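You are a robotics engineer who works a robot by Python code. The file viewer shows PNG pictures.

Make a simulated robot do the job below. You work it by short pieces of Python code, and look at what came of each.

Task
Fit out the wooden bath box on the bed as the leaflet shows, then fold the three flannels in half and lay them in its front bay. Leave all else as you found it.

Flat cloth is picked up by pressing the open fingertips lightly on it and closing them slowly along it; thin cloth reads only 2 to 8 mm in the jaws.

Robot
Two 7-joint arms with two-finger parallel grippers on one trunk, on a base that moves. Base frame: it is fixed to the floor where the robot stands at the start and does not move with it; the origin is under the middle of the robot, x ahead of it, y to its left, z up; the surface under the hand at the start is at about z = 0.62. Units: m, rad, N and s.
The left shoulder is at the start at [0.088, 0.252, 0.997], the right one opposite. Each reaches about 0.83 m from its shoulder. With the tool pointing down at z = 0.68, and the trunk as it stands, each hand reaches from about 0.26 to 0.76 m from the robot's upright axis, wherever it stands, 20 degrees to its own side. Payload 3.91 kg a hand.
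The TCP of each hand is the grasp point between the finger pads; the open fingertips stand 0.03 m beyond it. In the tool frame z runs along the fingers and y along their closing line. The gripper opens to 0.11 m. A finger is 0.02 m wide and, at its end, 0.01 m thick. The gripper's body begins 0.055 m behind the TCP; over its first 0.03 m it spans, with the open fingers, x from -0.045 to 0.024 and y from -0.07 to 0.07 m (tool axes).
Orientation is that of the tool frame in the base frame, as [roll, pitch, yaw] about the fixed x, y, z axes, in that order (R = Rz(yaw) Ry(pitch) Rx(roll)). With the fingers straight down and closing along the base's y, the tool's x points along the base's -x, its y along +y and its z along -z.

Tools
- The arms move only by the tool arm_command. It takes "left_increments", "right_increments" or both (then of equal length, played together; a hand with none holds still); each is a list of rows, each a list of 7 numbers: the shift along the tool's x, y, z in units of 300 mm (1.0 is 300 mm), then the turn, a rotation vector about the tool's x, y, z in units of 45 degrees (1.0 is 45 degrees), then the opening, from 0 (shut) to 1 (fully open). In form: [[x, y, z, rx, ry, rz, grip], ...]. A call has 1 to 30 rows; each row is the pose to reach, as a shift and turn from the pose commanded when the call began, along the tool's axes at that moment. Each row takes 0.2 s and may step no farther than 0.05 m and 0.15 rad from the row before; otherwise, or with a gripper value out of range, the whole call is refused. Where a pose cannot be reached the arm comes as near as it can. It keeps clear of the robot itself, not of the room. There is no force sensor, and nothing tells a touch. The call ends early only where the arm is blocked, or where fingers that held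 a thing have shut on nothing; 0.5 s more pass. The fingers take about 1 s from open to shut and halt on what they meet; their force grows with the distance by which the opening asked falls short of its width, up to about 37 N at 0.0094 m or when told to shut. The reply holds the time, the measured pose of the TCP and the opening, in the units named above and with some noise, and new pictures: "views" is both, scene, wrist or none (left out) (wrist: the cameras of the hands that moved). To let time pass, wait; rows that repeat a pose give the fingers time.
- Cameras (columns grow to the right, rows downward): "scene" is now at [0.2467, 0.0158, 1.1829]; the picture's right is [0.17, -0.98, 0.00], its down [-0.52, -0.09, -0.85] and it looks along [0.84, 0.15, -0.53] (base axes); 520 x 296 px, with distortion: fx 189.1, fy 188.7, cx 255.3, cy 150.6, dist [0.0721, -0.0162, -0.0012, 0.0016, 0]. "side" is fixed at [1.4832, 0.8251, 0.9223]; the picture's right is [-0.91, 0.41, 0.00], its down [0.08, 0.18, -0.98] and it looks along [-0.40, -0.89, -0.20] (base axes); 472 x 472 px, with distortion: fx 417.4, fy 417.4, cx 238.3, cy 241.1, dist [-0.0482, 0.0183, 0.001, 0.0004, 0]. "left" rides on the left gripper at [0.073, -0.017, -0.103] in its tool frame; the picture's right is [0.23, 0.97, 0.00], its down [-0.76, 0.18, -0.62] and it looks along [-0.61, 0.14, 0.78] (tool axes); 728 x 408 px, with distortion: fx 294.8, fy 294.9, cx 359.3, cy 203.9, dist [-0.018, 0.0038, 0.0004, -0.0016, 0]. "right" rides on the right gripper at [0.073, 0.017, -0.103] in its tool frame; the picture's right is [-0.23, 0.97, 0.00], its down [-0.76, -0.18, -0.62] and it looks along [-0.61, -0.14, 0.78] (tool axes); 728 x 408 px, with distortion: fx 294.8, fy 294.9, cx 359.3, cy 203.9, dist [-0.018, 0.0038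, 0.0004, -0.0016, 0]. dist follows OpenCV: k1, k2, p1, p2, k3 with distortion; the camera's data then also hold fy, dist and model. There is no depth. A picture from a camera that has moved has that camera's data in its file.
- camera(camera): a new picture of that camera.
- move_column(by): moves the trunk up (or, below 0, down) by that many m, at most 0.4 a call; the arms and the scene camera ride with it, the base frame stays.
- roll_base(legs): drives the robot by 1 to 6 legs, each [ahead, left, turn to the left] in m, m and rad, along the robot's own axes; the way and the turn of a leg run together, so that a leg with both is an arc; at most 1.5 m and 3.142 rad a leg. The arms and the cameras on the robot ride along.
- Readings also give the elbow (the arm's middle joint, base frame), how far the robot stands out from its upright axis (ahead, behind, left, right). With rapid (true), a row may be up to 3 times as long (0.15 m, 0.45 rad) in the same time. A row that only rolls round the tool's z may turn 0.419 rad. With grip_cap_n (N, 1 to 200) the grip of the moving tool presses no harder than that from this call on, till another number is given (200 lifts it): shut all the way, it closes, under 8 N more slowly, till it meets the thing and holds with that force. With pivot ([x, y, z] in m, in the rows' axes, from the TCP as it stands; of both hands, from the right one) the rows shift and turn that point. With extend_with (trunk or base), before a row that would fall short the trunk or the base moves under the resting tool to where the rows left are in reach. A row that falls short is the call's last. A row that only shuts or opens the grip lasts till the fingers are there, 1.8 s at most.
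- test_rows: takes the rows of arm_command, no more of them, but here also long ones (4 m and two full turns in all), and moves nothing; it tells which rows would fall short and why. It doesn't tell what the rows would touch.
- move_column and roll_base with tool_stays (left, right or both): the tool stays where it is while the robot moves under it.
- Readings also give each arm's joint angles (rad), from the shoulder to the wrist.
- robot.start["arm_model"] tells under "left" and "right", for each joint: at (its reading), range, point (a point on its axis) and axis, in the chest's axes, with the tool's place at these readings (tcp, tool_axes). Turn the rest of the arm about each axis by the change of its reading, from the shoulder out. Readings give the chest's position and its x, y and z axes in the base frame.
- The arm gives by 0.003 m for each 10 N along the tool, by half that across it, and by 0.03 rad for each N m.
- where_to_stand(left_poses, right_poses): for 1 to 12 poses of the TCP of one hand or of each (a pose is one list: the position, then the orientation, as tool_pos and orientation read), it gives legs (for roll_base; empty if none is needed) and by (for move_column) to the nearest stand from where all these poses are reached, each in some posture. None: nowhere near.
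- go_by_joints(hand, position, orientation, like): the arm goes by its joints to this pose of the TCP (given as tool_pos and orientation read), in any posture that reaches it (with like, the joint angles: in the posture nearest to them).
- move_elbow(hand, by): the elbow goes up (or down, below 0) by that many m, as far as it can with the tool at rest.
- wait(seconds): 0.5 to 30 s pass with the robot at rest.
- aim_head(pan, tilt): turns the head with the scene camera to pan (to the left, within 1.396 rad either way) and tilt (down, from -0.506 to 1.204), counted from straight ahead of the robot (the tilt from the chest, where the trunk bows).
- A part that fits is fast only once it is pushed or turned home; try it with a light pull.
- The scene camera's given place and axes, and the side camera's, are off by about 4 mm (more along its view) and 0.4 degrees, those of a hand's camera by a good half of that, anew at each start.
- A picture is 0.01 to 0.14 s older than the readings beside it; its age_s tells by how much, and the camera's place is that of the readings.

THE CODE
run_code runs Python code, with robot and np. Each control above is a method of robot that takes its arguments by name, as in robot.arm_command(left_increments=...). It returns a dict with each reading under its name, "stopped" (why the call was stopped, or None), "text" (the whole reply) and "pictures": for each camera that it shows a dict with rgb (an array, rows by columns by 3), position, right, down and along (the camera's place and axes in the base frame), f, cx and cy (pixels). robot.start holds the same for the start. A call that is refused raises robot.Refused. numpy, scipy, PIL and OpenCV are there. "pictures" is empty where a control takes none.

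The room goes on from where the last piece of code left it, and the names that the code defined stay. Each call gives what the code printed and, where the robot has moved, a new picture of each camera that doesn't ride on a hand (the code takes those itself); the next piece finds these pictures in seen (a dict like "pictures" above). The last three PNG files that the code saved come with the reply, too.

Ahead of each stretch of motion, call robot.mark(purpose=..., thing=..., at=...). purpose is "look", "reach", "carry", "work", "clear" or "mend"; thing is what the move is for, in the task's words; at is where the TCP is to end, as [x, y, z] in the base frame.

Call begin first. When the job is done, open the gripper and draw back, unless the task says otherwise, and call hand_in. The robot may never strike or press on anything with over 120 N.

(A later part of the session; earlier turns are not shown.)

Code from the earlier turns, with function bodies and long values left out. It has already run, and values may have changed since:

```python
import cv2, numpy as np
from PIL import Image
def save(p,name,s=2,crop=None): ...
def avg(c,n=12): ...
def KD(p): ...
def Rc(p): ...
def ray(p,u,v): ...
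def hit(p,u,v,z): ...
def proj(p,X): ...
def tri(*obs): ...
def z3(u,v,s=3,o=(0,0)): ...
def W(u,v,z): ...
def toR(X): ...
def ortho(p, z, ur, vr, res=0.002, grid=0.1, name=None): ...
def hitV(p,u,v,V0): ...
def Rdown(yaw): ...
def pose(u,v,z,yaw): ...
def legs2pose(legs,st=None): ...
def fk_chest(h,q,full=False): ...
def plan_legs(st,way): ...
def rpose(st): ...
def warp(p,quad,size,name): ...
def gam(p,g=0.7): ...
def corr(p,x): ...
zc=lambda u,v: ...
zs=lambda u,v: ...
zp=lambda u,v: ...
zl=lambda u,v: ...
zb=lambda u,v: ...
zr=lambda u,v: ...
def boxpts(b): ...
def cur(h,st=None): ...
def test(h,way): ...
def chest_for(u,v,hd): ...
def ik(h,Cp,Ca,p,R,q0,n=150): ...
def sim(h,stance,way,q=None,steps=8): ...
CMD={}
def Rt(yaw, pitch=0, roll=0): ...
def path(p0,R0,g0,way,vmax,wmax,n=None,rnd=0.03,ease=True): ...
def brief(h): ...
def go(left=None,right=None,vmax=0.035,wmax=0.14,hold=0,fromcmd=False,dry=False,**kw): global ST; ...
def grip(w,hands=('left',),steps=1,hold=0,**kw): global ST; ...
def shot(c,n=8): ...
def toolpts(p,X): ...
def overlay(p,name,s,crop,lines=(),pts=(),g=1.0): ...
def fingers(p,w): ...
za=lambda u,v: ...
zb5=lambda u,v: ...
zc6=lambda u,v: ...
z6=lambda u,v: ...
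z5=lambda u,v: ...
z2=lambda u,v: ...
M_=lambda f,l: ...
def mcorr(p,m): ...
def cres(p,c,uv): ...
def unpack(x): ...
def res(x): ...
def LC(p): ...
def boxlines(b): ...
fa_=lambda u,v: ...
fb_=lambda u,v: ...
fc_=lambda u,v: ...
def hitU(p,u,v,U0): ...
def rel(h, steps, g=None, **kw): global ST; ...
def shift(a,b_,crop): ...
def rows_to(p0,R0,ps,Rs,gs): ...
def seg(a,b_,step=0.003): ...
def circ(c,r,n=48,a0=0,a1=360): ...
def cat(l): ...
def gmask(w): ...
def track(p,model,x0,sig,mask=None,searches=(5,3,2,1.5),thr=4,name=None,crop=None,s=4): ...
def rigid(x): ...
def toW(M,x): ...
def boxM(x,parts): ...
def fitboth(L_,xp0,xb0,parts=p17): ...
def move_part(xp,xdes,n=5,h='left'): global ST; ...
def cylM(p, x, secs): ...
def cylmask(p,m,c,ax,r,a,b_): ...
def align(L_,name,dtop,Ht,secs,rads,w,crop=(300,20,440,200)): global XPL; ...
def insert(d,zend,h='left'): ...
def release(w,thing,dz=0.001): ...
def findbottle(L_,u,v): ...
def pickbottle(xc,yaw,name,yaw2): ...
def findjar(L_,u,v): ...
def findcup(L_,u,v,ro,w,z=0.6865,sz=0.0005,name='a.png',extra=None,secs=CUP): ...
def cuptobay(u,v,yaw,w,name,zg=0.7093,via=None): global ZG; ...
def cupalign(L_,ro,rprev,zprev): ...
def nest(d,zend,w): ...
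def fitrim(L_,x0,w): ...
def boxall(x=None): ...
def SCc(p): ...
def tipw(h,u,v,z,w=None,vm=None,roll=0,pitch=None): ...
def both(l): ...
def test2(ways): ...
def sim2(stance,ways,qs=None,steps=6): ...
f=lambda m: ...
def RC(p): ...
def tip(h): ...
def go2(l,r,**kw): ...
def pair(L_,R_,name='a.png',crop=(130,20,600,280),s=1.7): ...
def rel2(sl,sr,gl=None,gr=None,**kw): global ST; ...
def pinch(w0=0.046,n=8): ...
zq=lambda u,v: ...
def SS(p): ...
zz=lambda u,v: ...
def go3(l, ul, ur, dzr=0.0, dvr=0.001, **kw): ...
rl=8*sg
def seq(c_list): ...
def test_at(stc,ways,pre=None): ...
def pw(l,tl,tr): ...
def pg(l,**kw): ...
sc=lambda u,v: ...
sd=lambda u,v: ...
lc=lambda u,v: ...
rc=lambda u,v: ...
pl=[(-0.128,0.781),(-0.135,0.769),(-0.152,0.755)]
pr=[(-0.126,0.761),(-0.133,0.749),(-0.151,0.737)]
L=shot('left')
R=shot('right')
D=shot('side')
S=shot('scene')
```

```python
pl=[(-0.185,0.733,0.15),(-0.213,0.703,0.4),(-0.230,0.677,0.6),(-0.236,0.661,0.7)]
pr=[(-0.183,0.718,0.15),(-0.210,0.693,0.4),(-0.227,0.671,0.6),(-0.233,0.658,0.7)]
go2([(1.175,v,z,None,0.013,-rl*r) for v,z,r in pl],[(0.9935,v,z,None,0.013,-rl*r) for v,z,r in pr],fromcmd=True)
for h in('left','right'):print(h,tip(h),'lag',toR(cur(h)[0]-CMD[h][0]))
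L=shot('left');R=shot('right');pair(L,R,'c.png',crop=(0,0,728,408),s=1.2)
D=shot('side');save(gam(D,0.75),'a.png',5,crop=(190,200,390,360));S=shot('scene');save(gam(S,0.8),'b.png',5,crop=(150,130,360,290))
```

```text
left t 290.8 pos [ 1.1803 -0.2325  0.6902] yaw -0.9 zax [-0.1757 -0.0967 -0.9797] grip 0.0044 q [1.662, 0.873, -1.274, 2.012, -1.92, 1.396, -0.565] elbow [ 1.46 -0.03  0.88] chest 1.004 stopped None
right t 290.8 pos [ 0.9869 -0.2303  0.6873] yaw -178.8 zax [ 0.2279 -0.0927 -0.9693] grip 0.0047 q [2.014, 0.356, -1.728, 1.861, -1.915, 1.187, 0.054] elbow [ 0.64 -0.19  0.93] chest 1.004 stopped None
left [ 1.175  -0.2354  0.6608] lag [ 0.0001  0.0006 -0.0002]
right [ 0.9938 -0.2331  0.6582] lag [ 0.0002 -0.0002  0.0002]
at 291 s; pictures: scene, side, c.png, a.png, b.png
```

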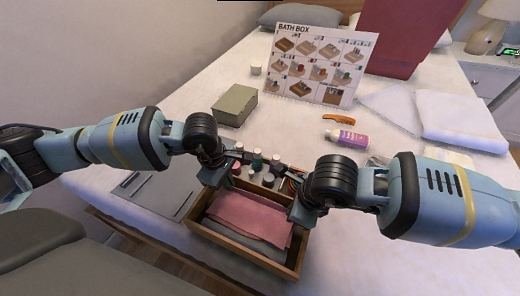

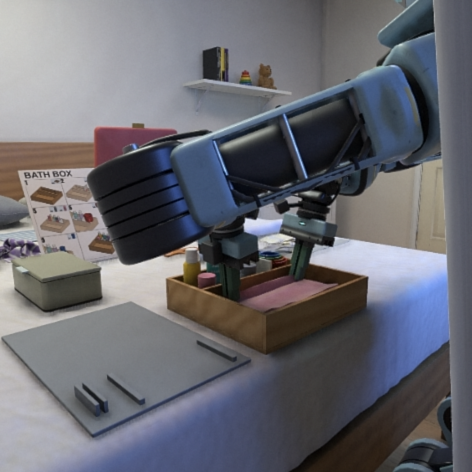

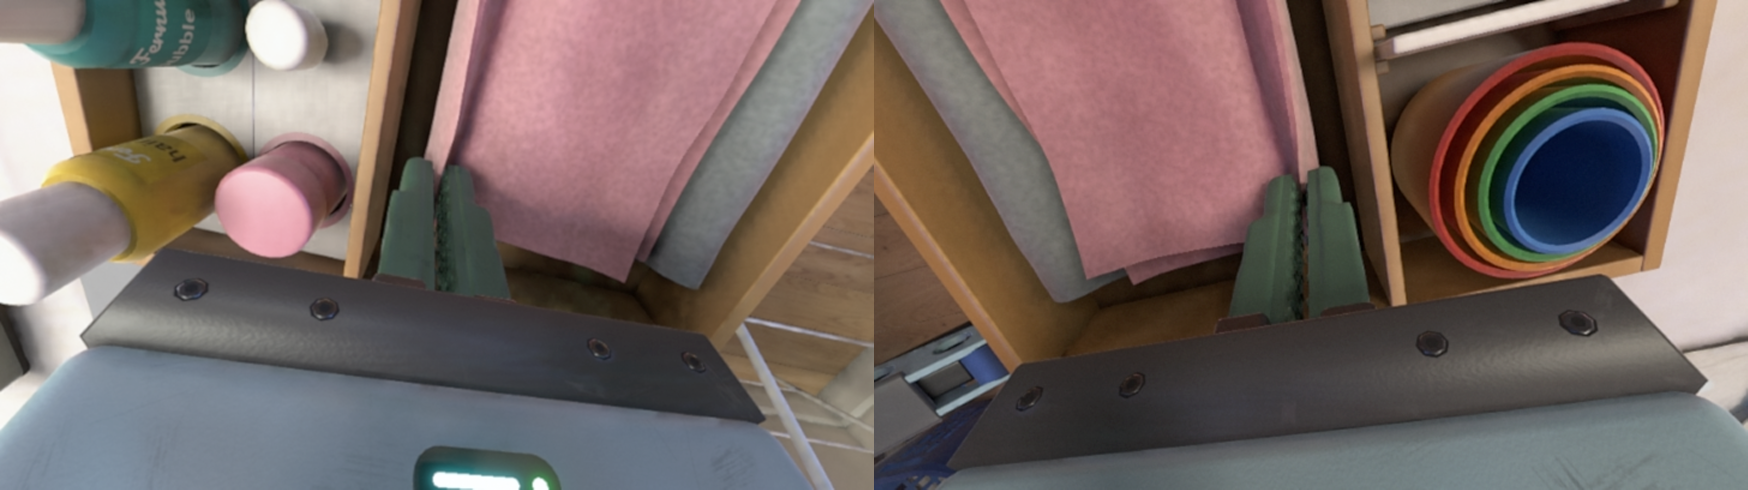

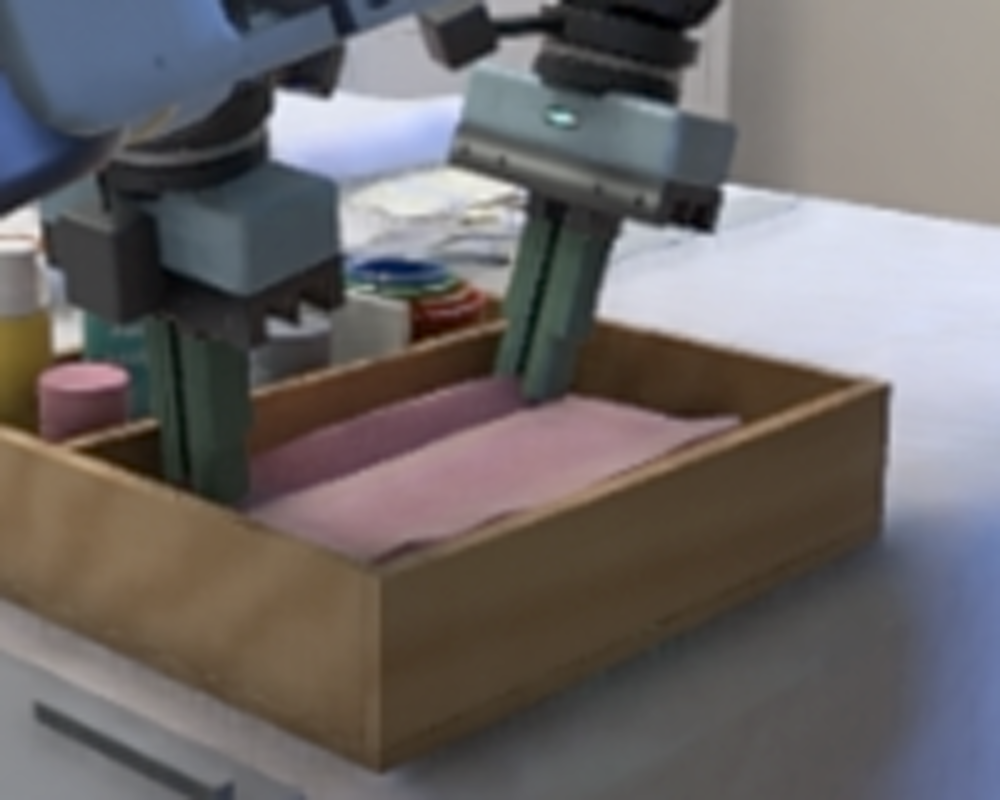

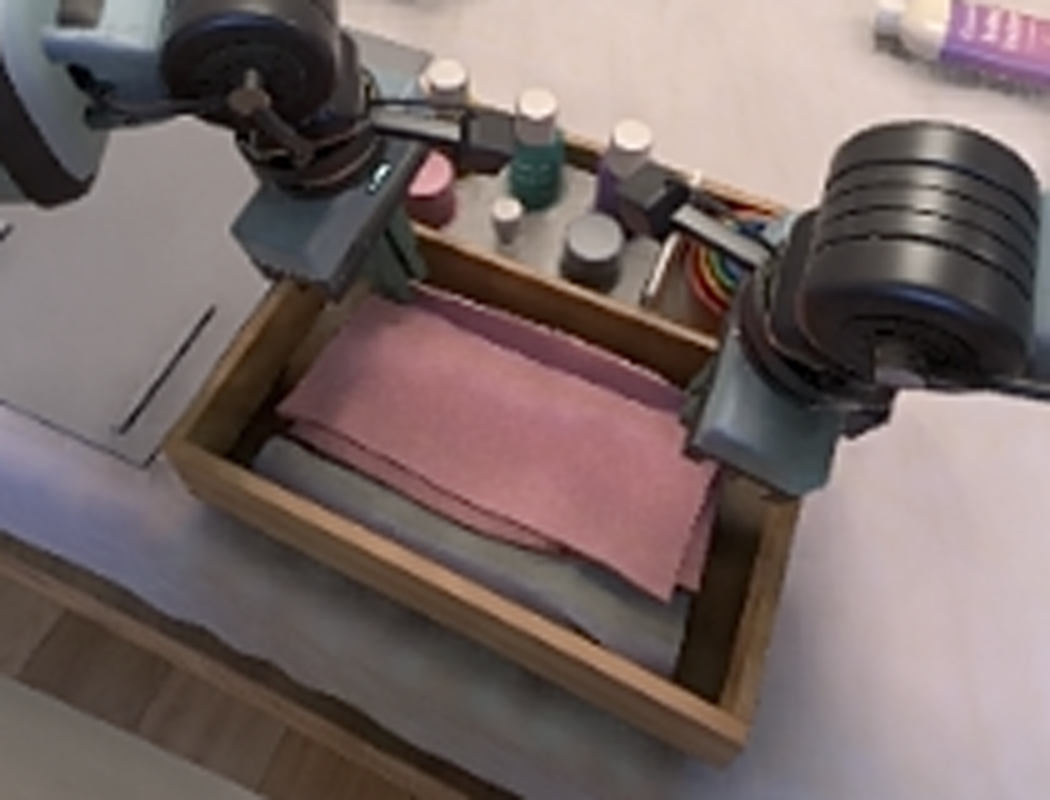

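```python
robot.mark(purpose='clear',thing='pink flannel',at=list(W(1.26,-0.18,0.86)))
ll=[(1.175,-0.2375,0.660,0.012,0.003,-rl*0.7),(1.175,-0.236,0.675,0.016,0.008,-rl*0.7),(1.175,-0.234,0.70,0.02,0.018,-rl*0.5),(1.18,-0.215,0.755,0.04,0.028,0)]
lr=[(0.9935,-0.2365,0.657,0.012,0.003,-rl*0.7),(0.9935,-0.2355,0.673,0.016,0.008,-rl*0.7),(0.9935,-0.234,0.70,0.02,0.018,-rl*0.5),(0.988,-0.215,0.755,0.04,0.028,0)]
go2(ll,lr,fromcmd=True)
L=shot('left',12);R=shot('right',12);pair(L,R,'c.png',crop=(0,0,728,408),s=1.2)
D=shot('side');save(gam(D,0.75),'a.png',5,crop=(160,200,390,360));S=shot('scene');save(gam(S,0.8),'b.png',5,crop=(150,130,360,290))
```

```text
left t 292.9 pos [ 1.185  -0.2144  0.7847] yaw 0.2 zax [-0.1741 -0.001  -0.9847] grip 0.0399 q [1.812, 0.89, -1.161, 2.079, -1.651, 1.621, -0.506] elbow [ 1.47 -0.04  0.91] chest 1.0034 stopped None
right t 292.9 pos [ 0.9816 -0.2155  0.7844] yaw 179.8 zax [ 0.2231 -0.0023 -0.9748] grip 0.0403 q [2.157, 0.387, -1.59, 1.932, -1.635, 1.326, 0.049] elbow [ 0.63 -0.2   0.98] chest 1.0034 stopped None
at 293 s; pictures: scene, side, c.png, a.png, b.png
```

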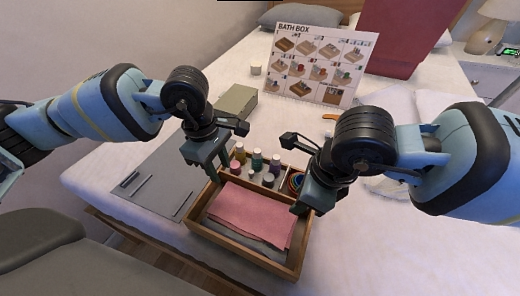

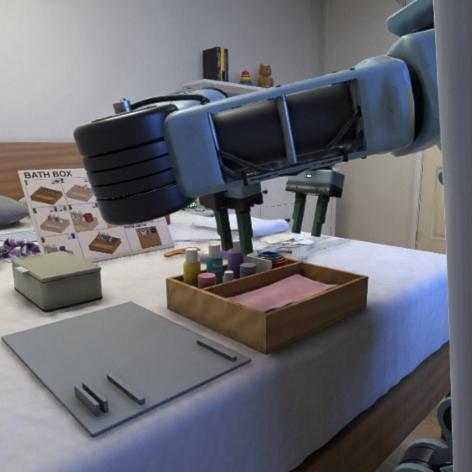

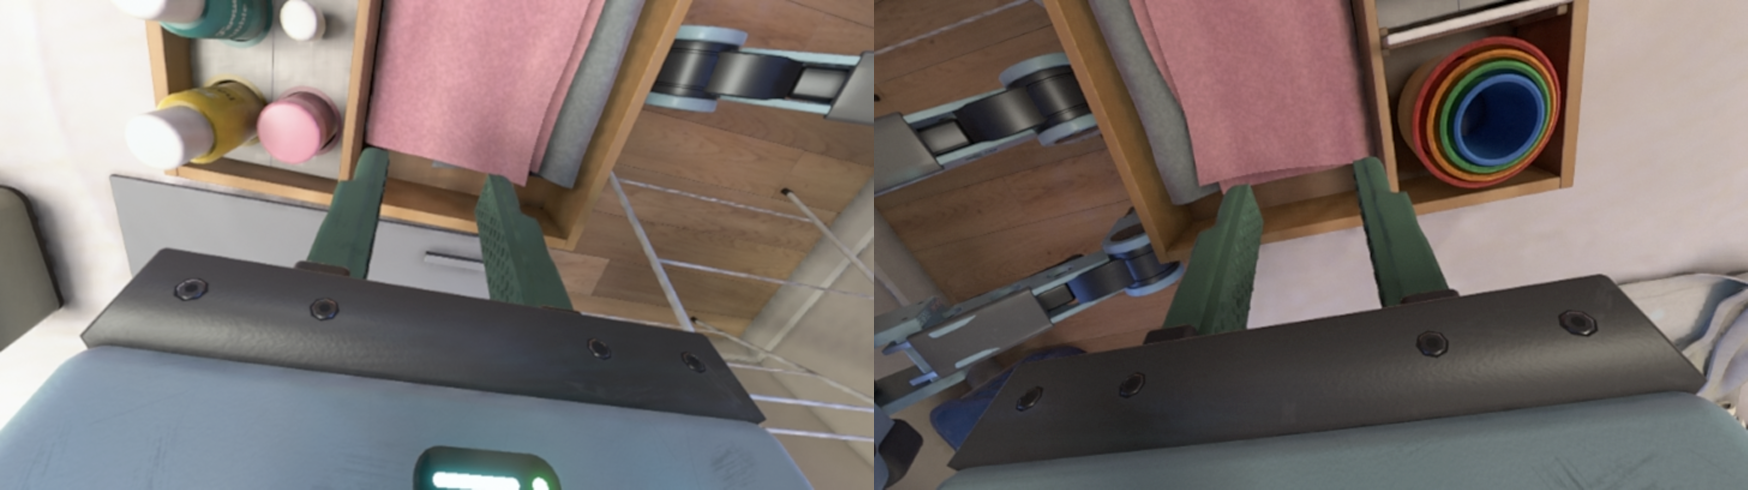

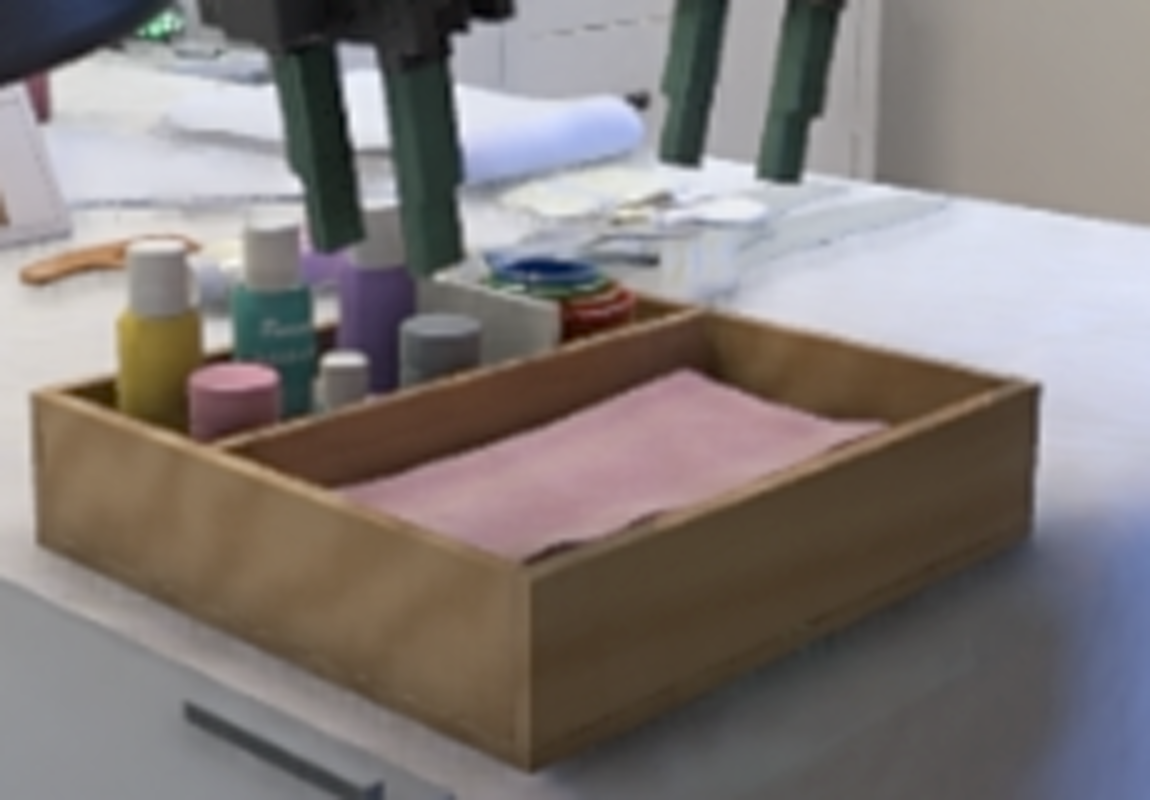

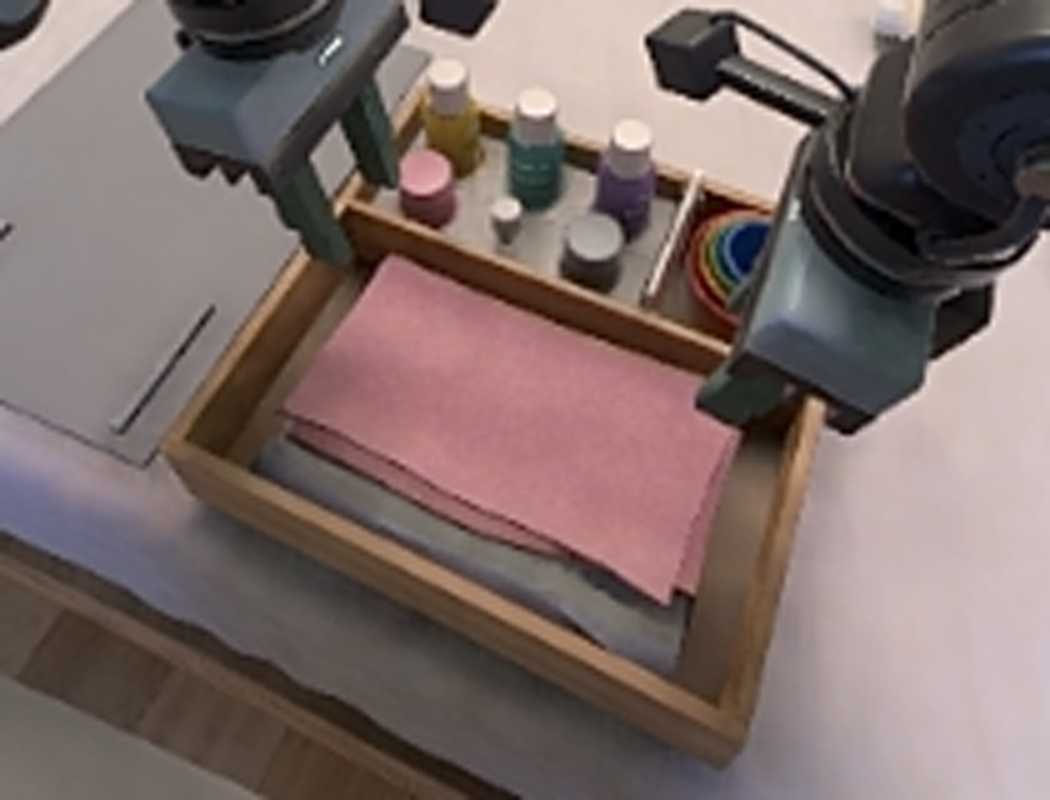

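```python
go2([(1.2,-0.2,0.80,0.07),(1.26,-0.18,0.84,0.11)],[(0.95,-0.2,0.80,0.07),(0.80,-0.18,0.84,0.11)],fromcmd=True)
S=shot('scene',24);D=shot('side',16)
save(S,'a.png',2.8);save(D,'b.png',2.2)
S0=robot.start['pictures'];print(S0.keys())
Image.fromarray(np.hstack([cv2.resize(S0['side']['rgb'][100:450],None,fx=1.8,fy=1.8,interpolation=cv2.INTER_CUBIC),cv2.resize(D['rgb'][100:450],None,fx=1.8,fy=1.8,interpolation=cv2.INTER_CUBIC)])).save('c.png')
```

```text
left t 295.1 pos [ 1.2659 -0.1795  0.8695] yaw -0.2 zax [-0.1751 -0.005  -0.9845] grip 0.11 q [1.922, 1.145, -1.019, 2.15, -1.4, 1.735, -0.635] elbow [1.51 0.02 0.96] chest 1.0025 stopped None
right t 295.1 pos [ 0.7933 -0.1805  0.8695] yaw -180.0 zax [ 0.2251  0.0016 -0.9743] grip 0.11 q [2.293, 1.004, -1.442, 2.3, -1.353, 1.468, -0.19] elbow [ 0.46 -0.09  1.01] chest 1.0025 stopped None
dict_keys(['scene', 'right', 'left', 'side'])
at 295 s; pictures: scene, side, a.png, b.png, c.png
```

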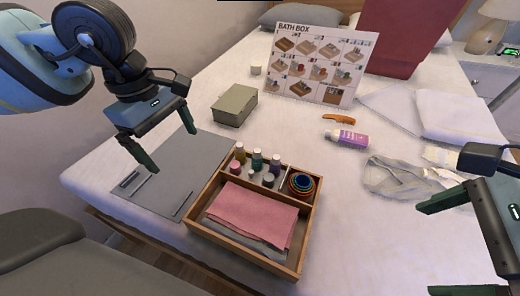

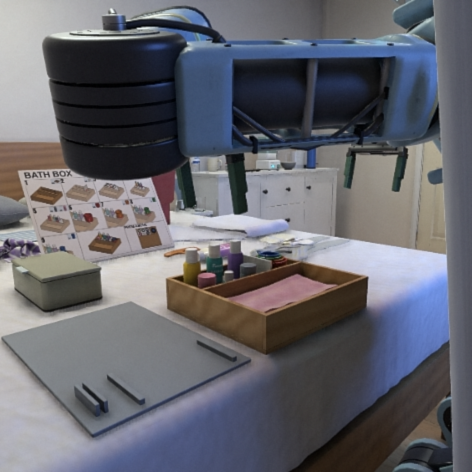

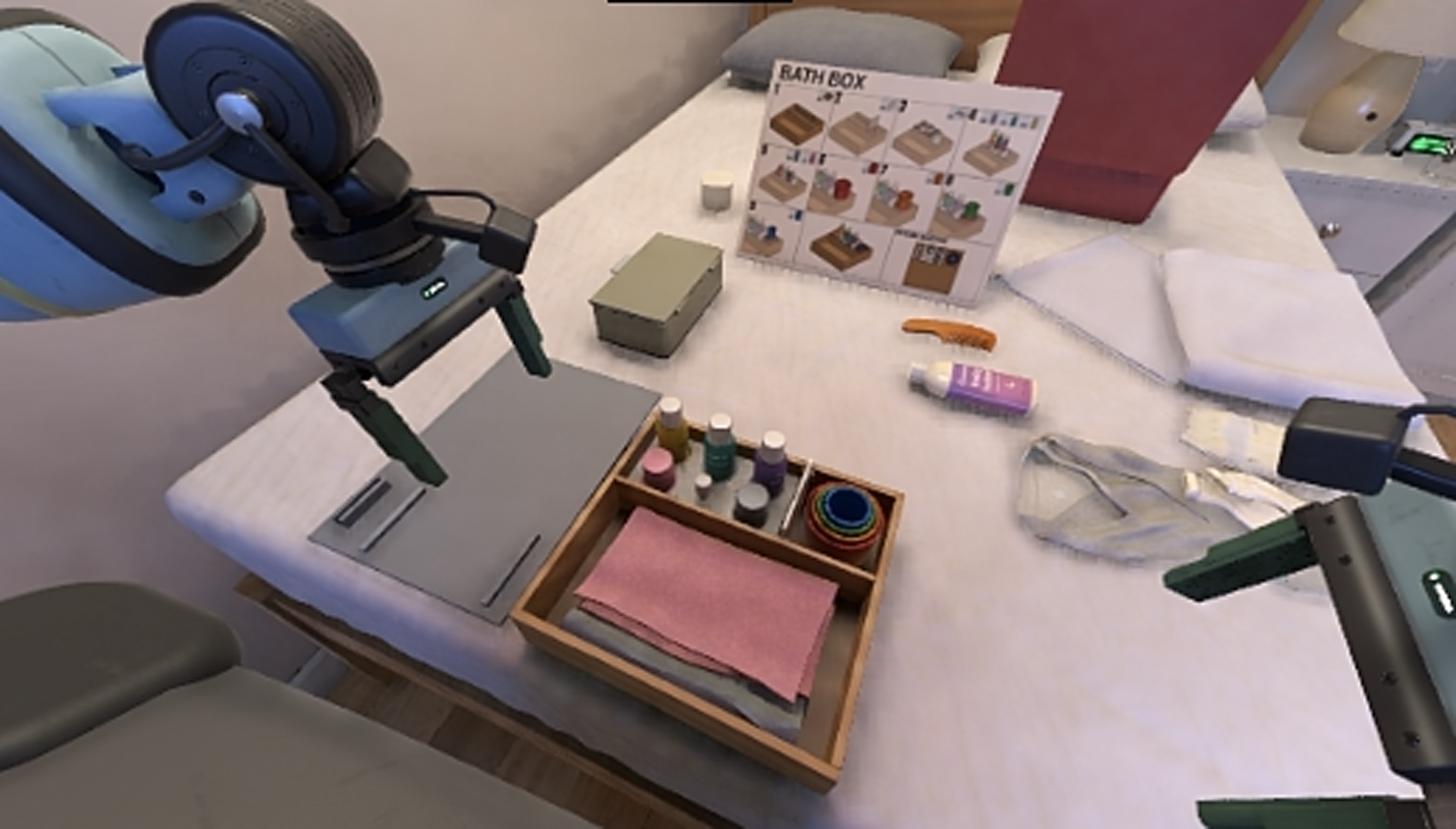

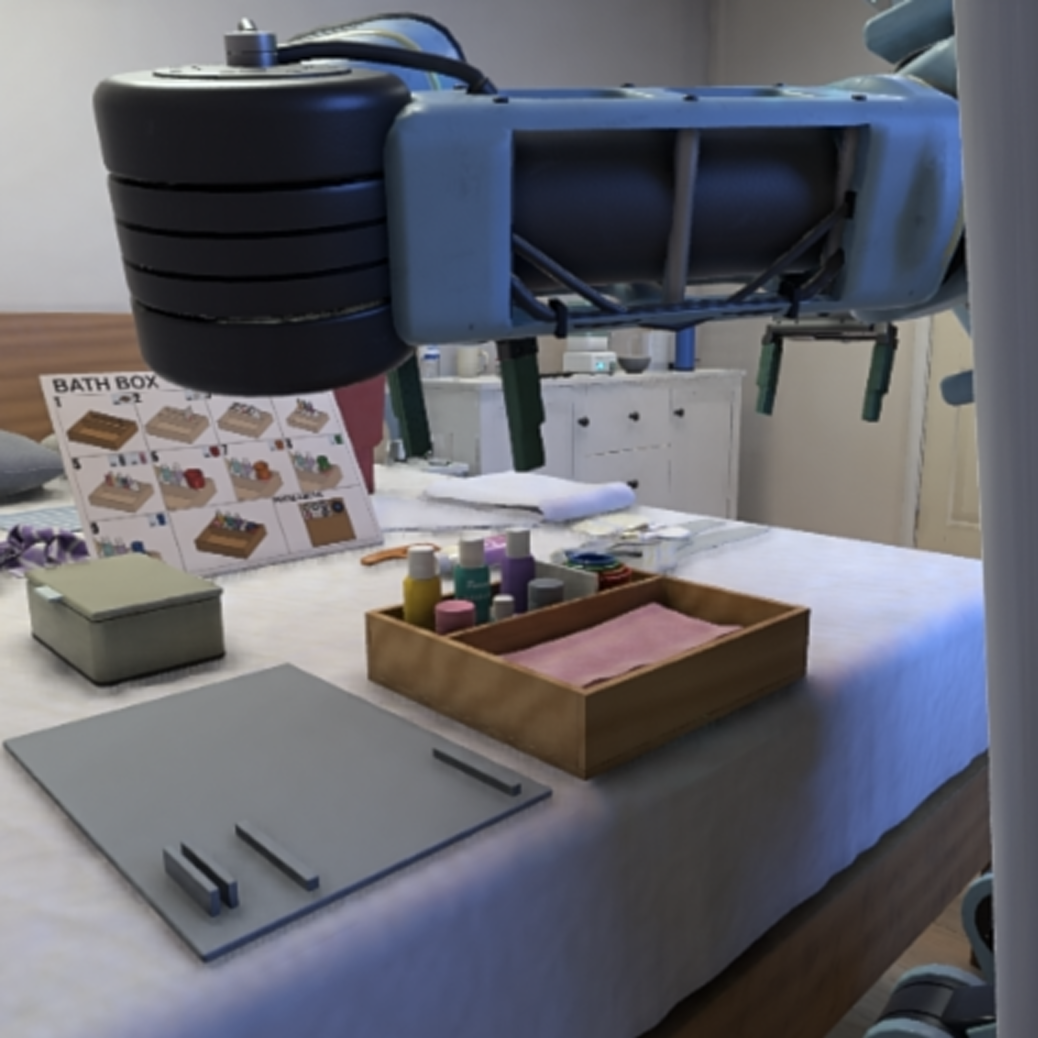

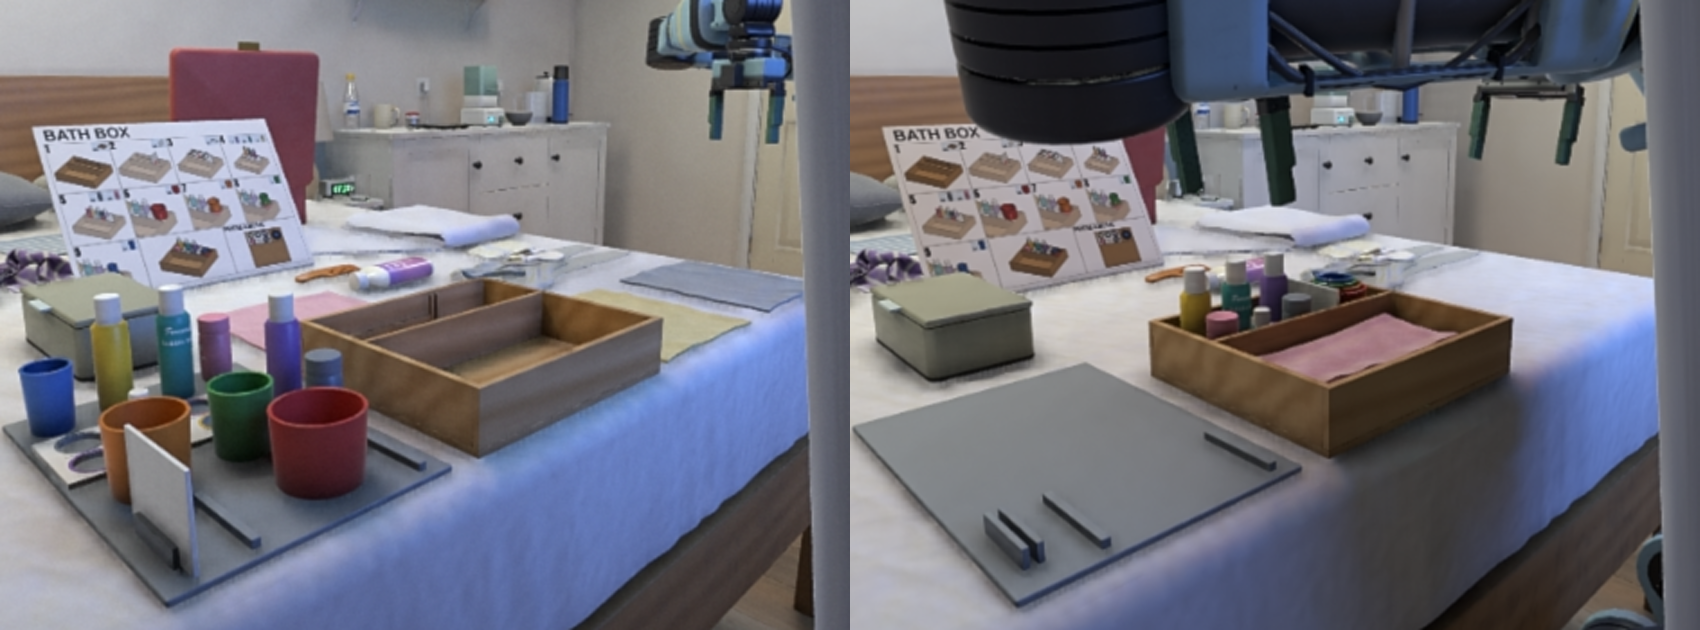

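Request:
hand_in()

```text
Handed in.
```

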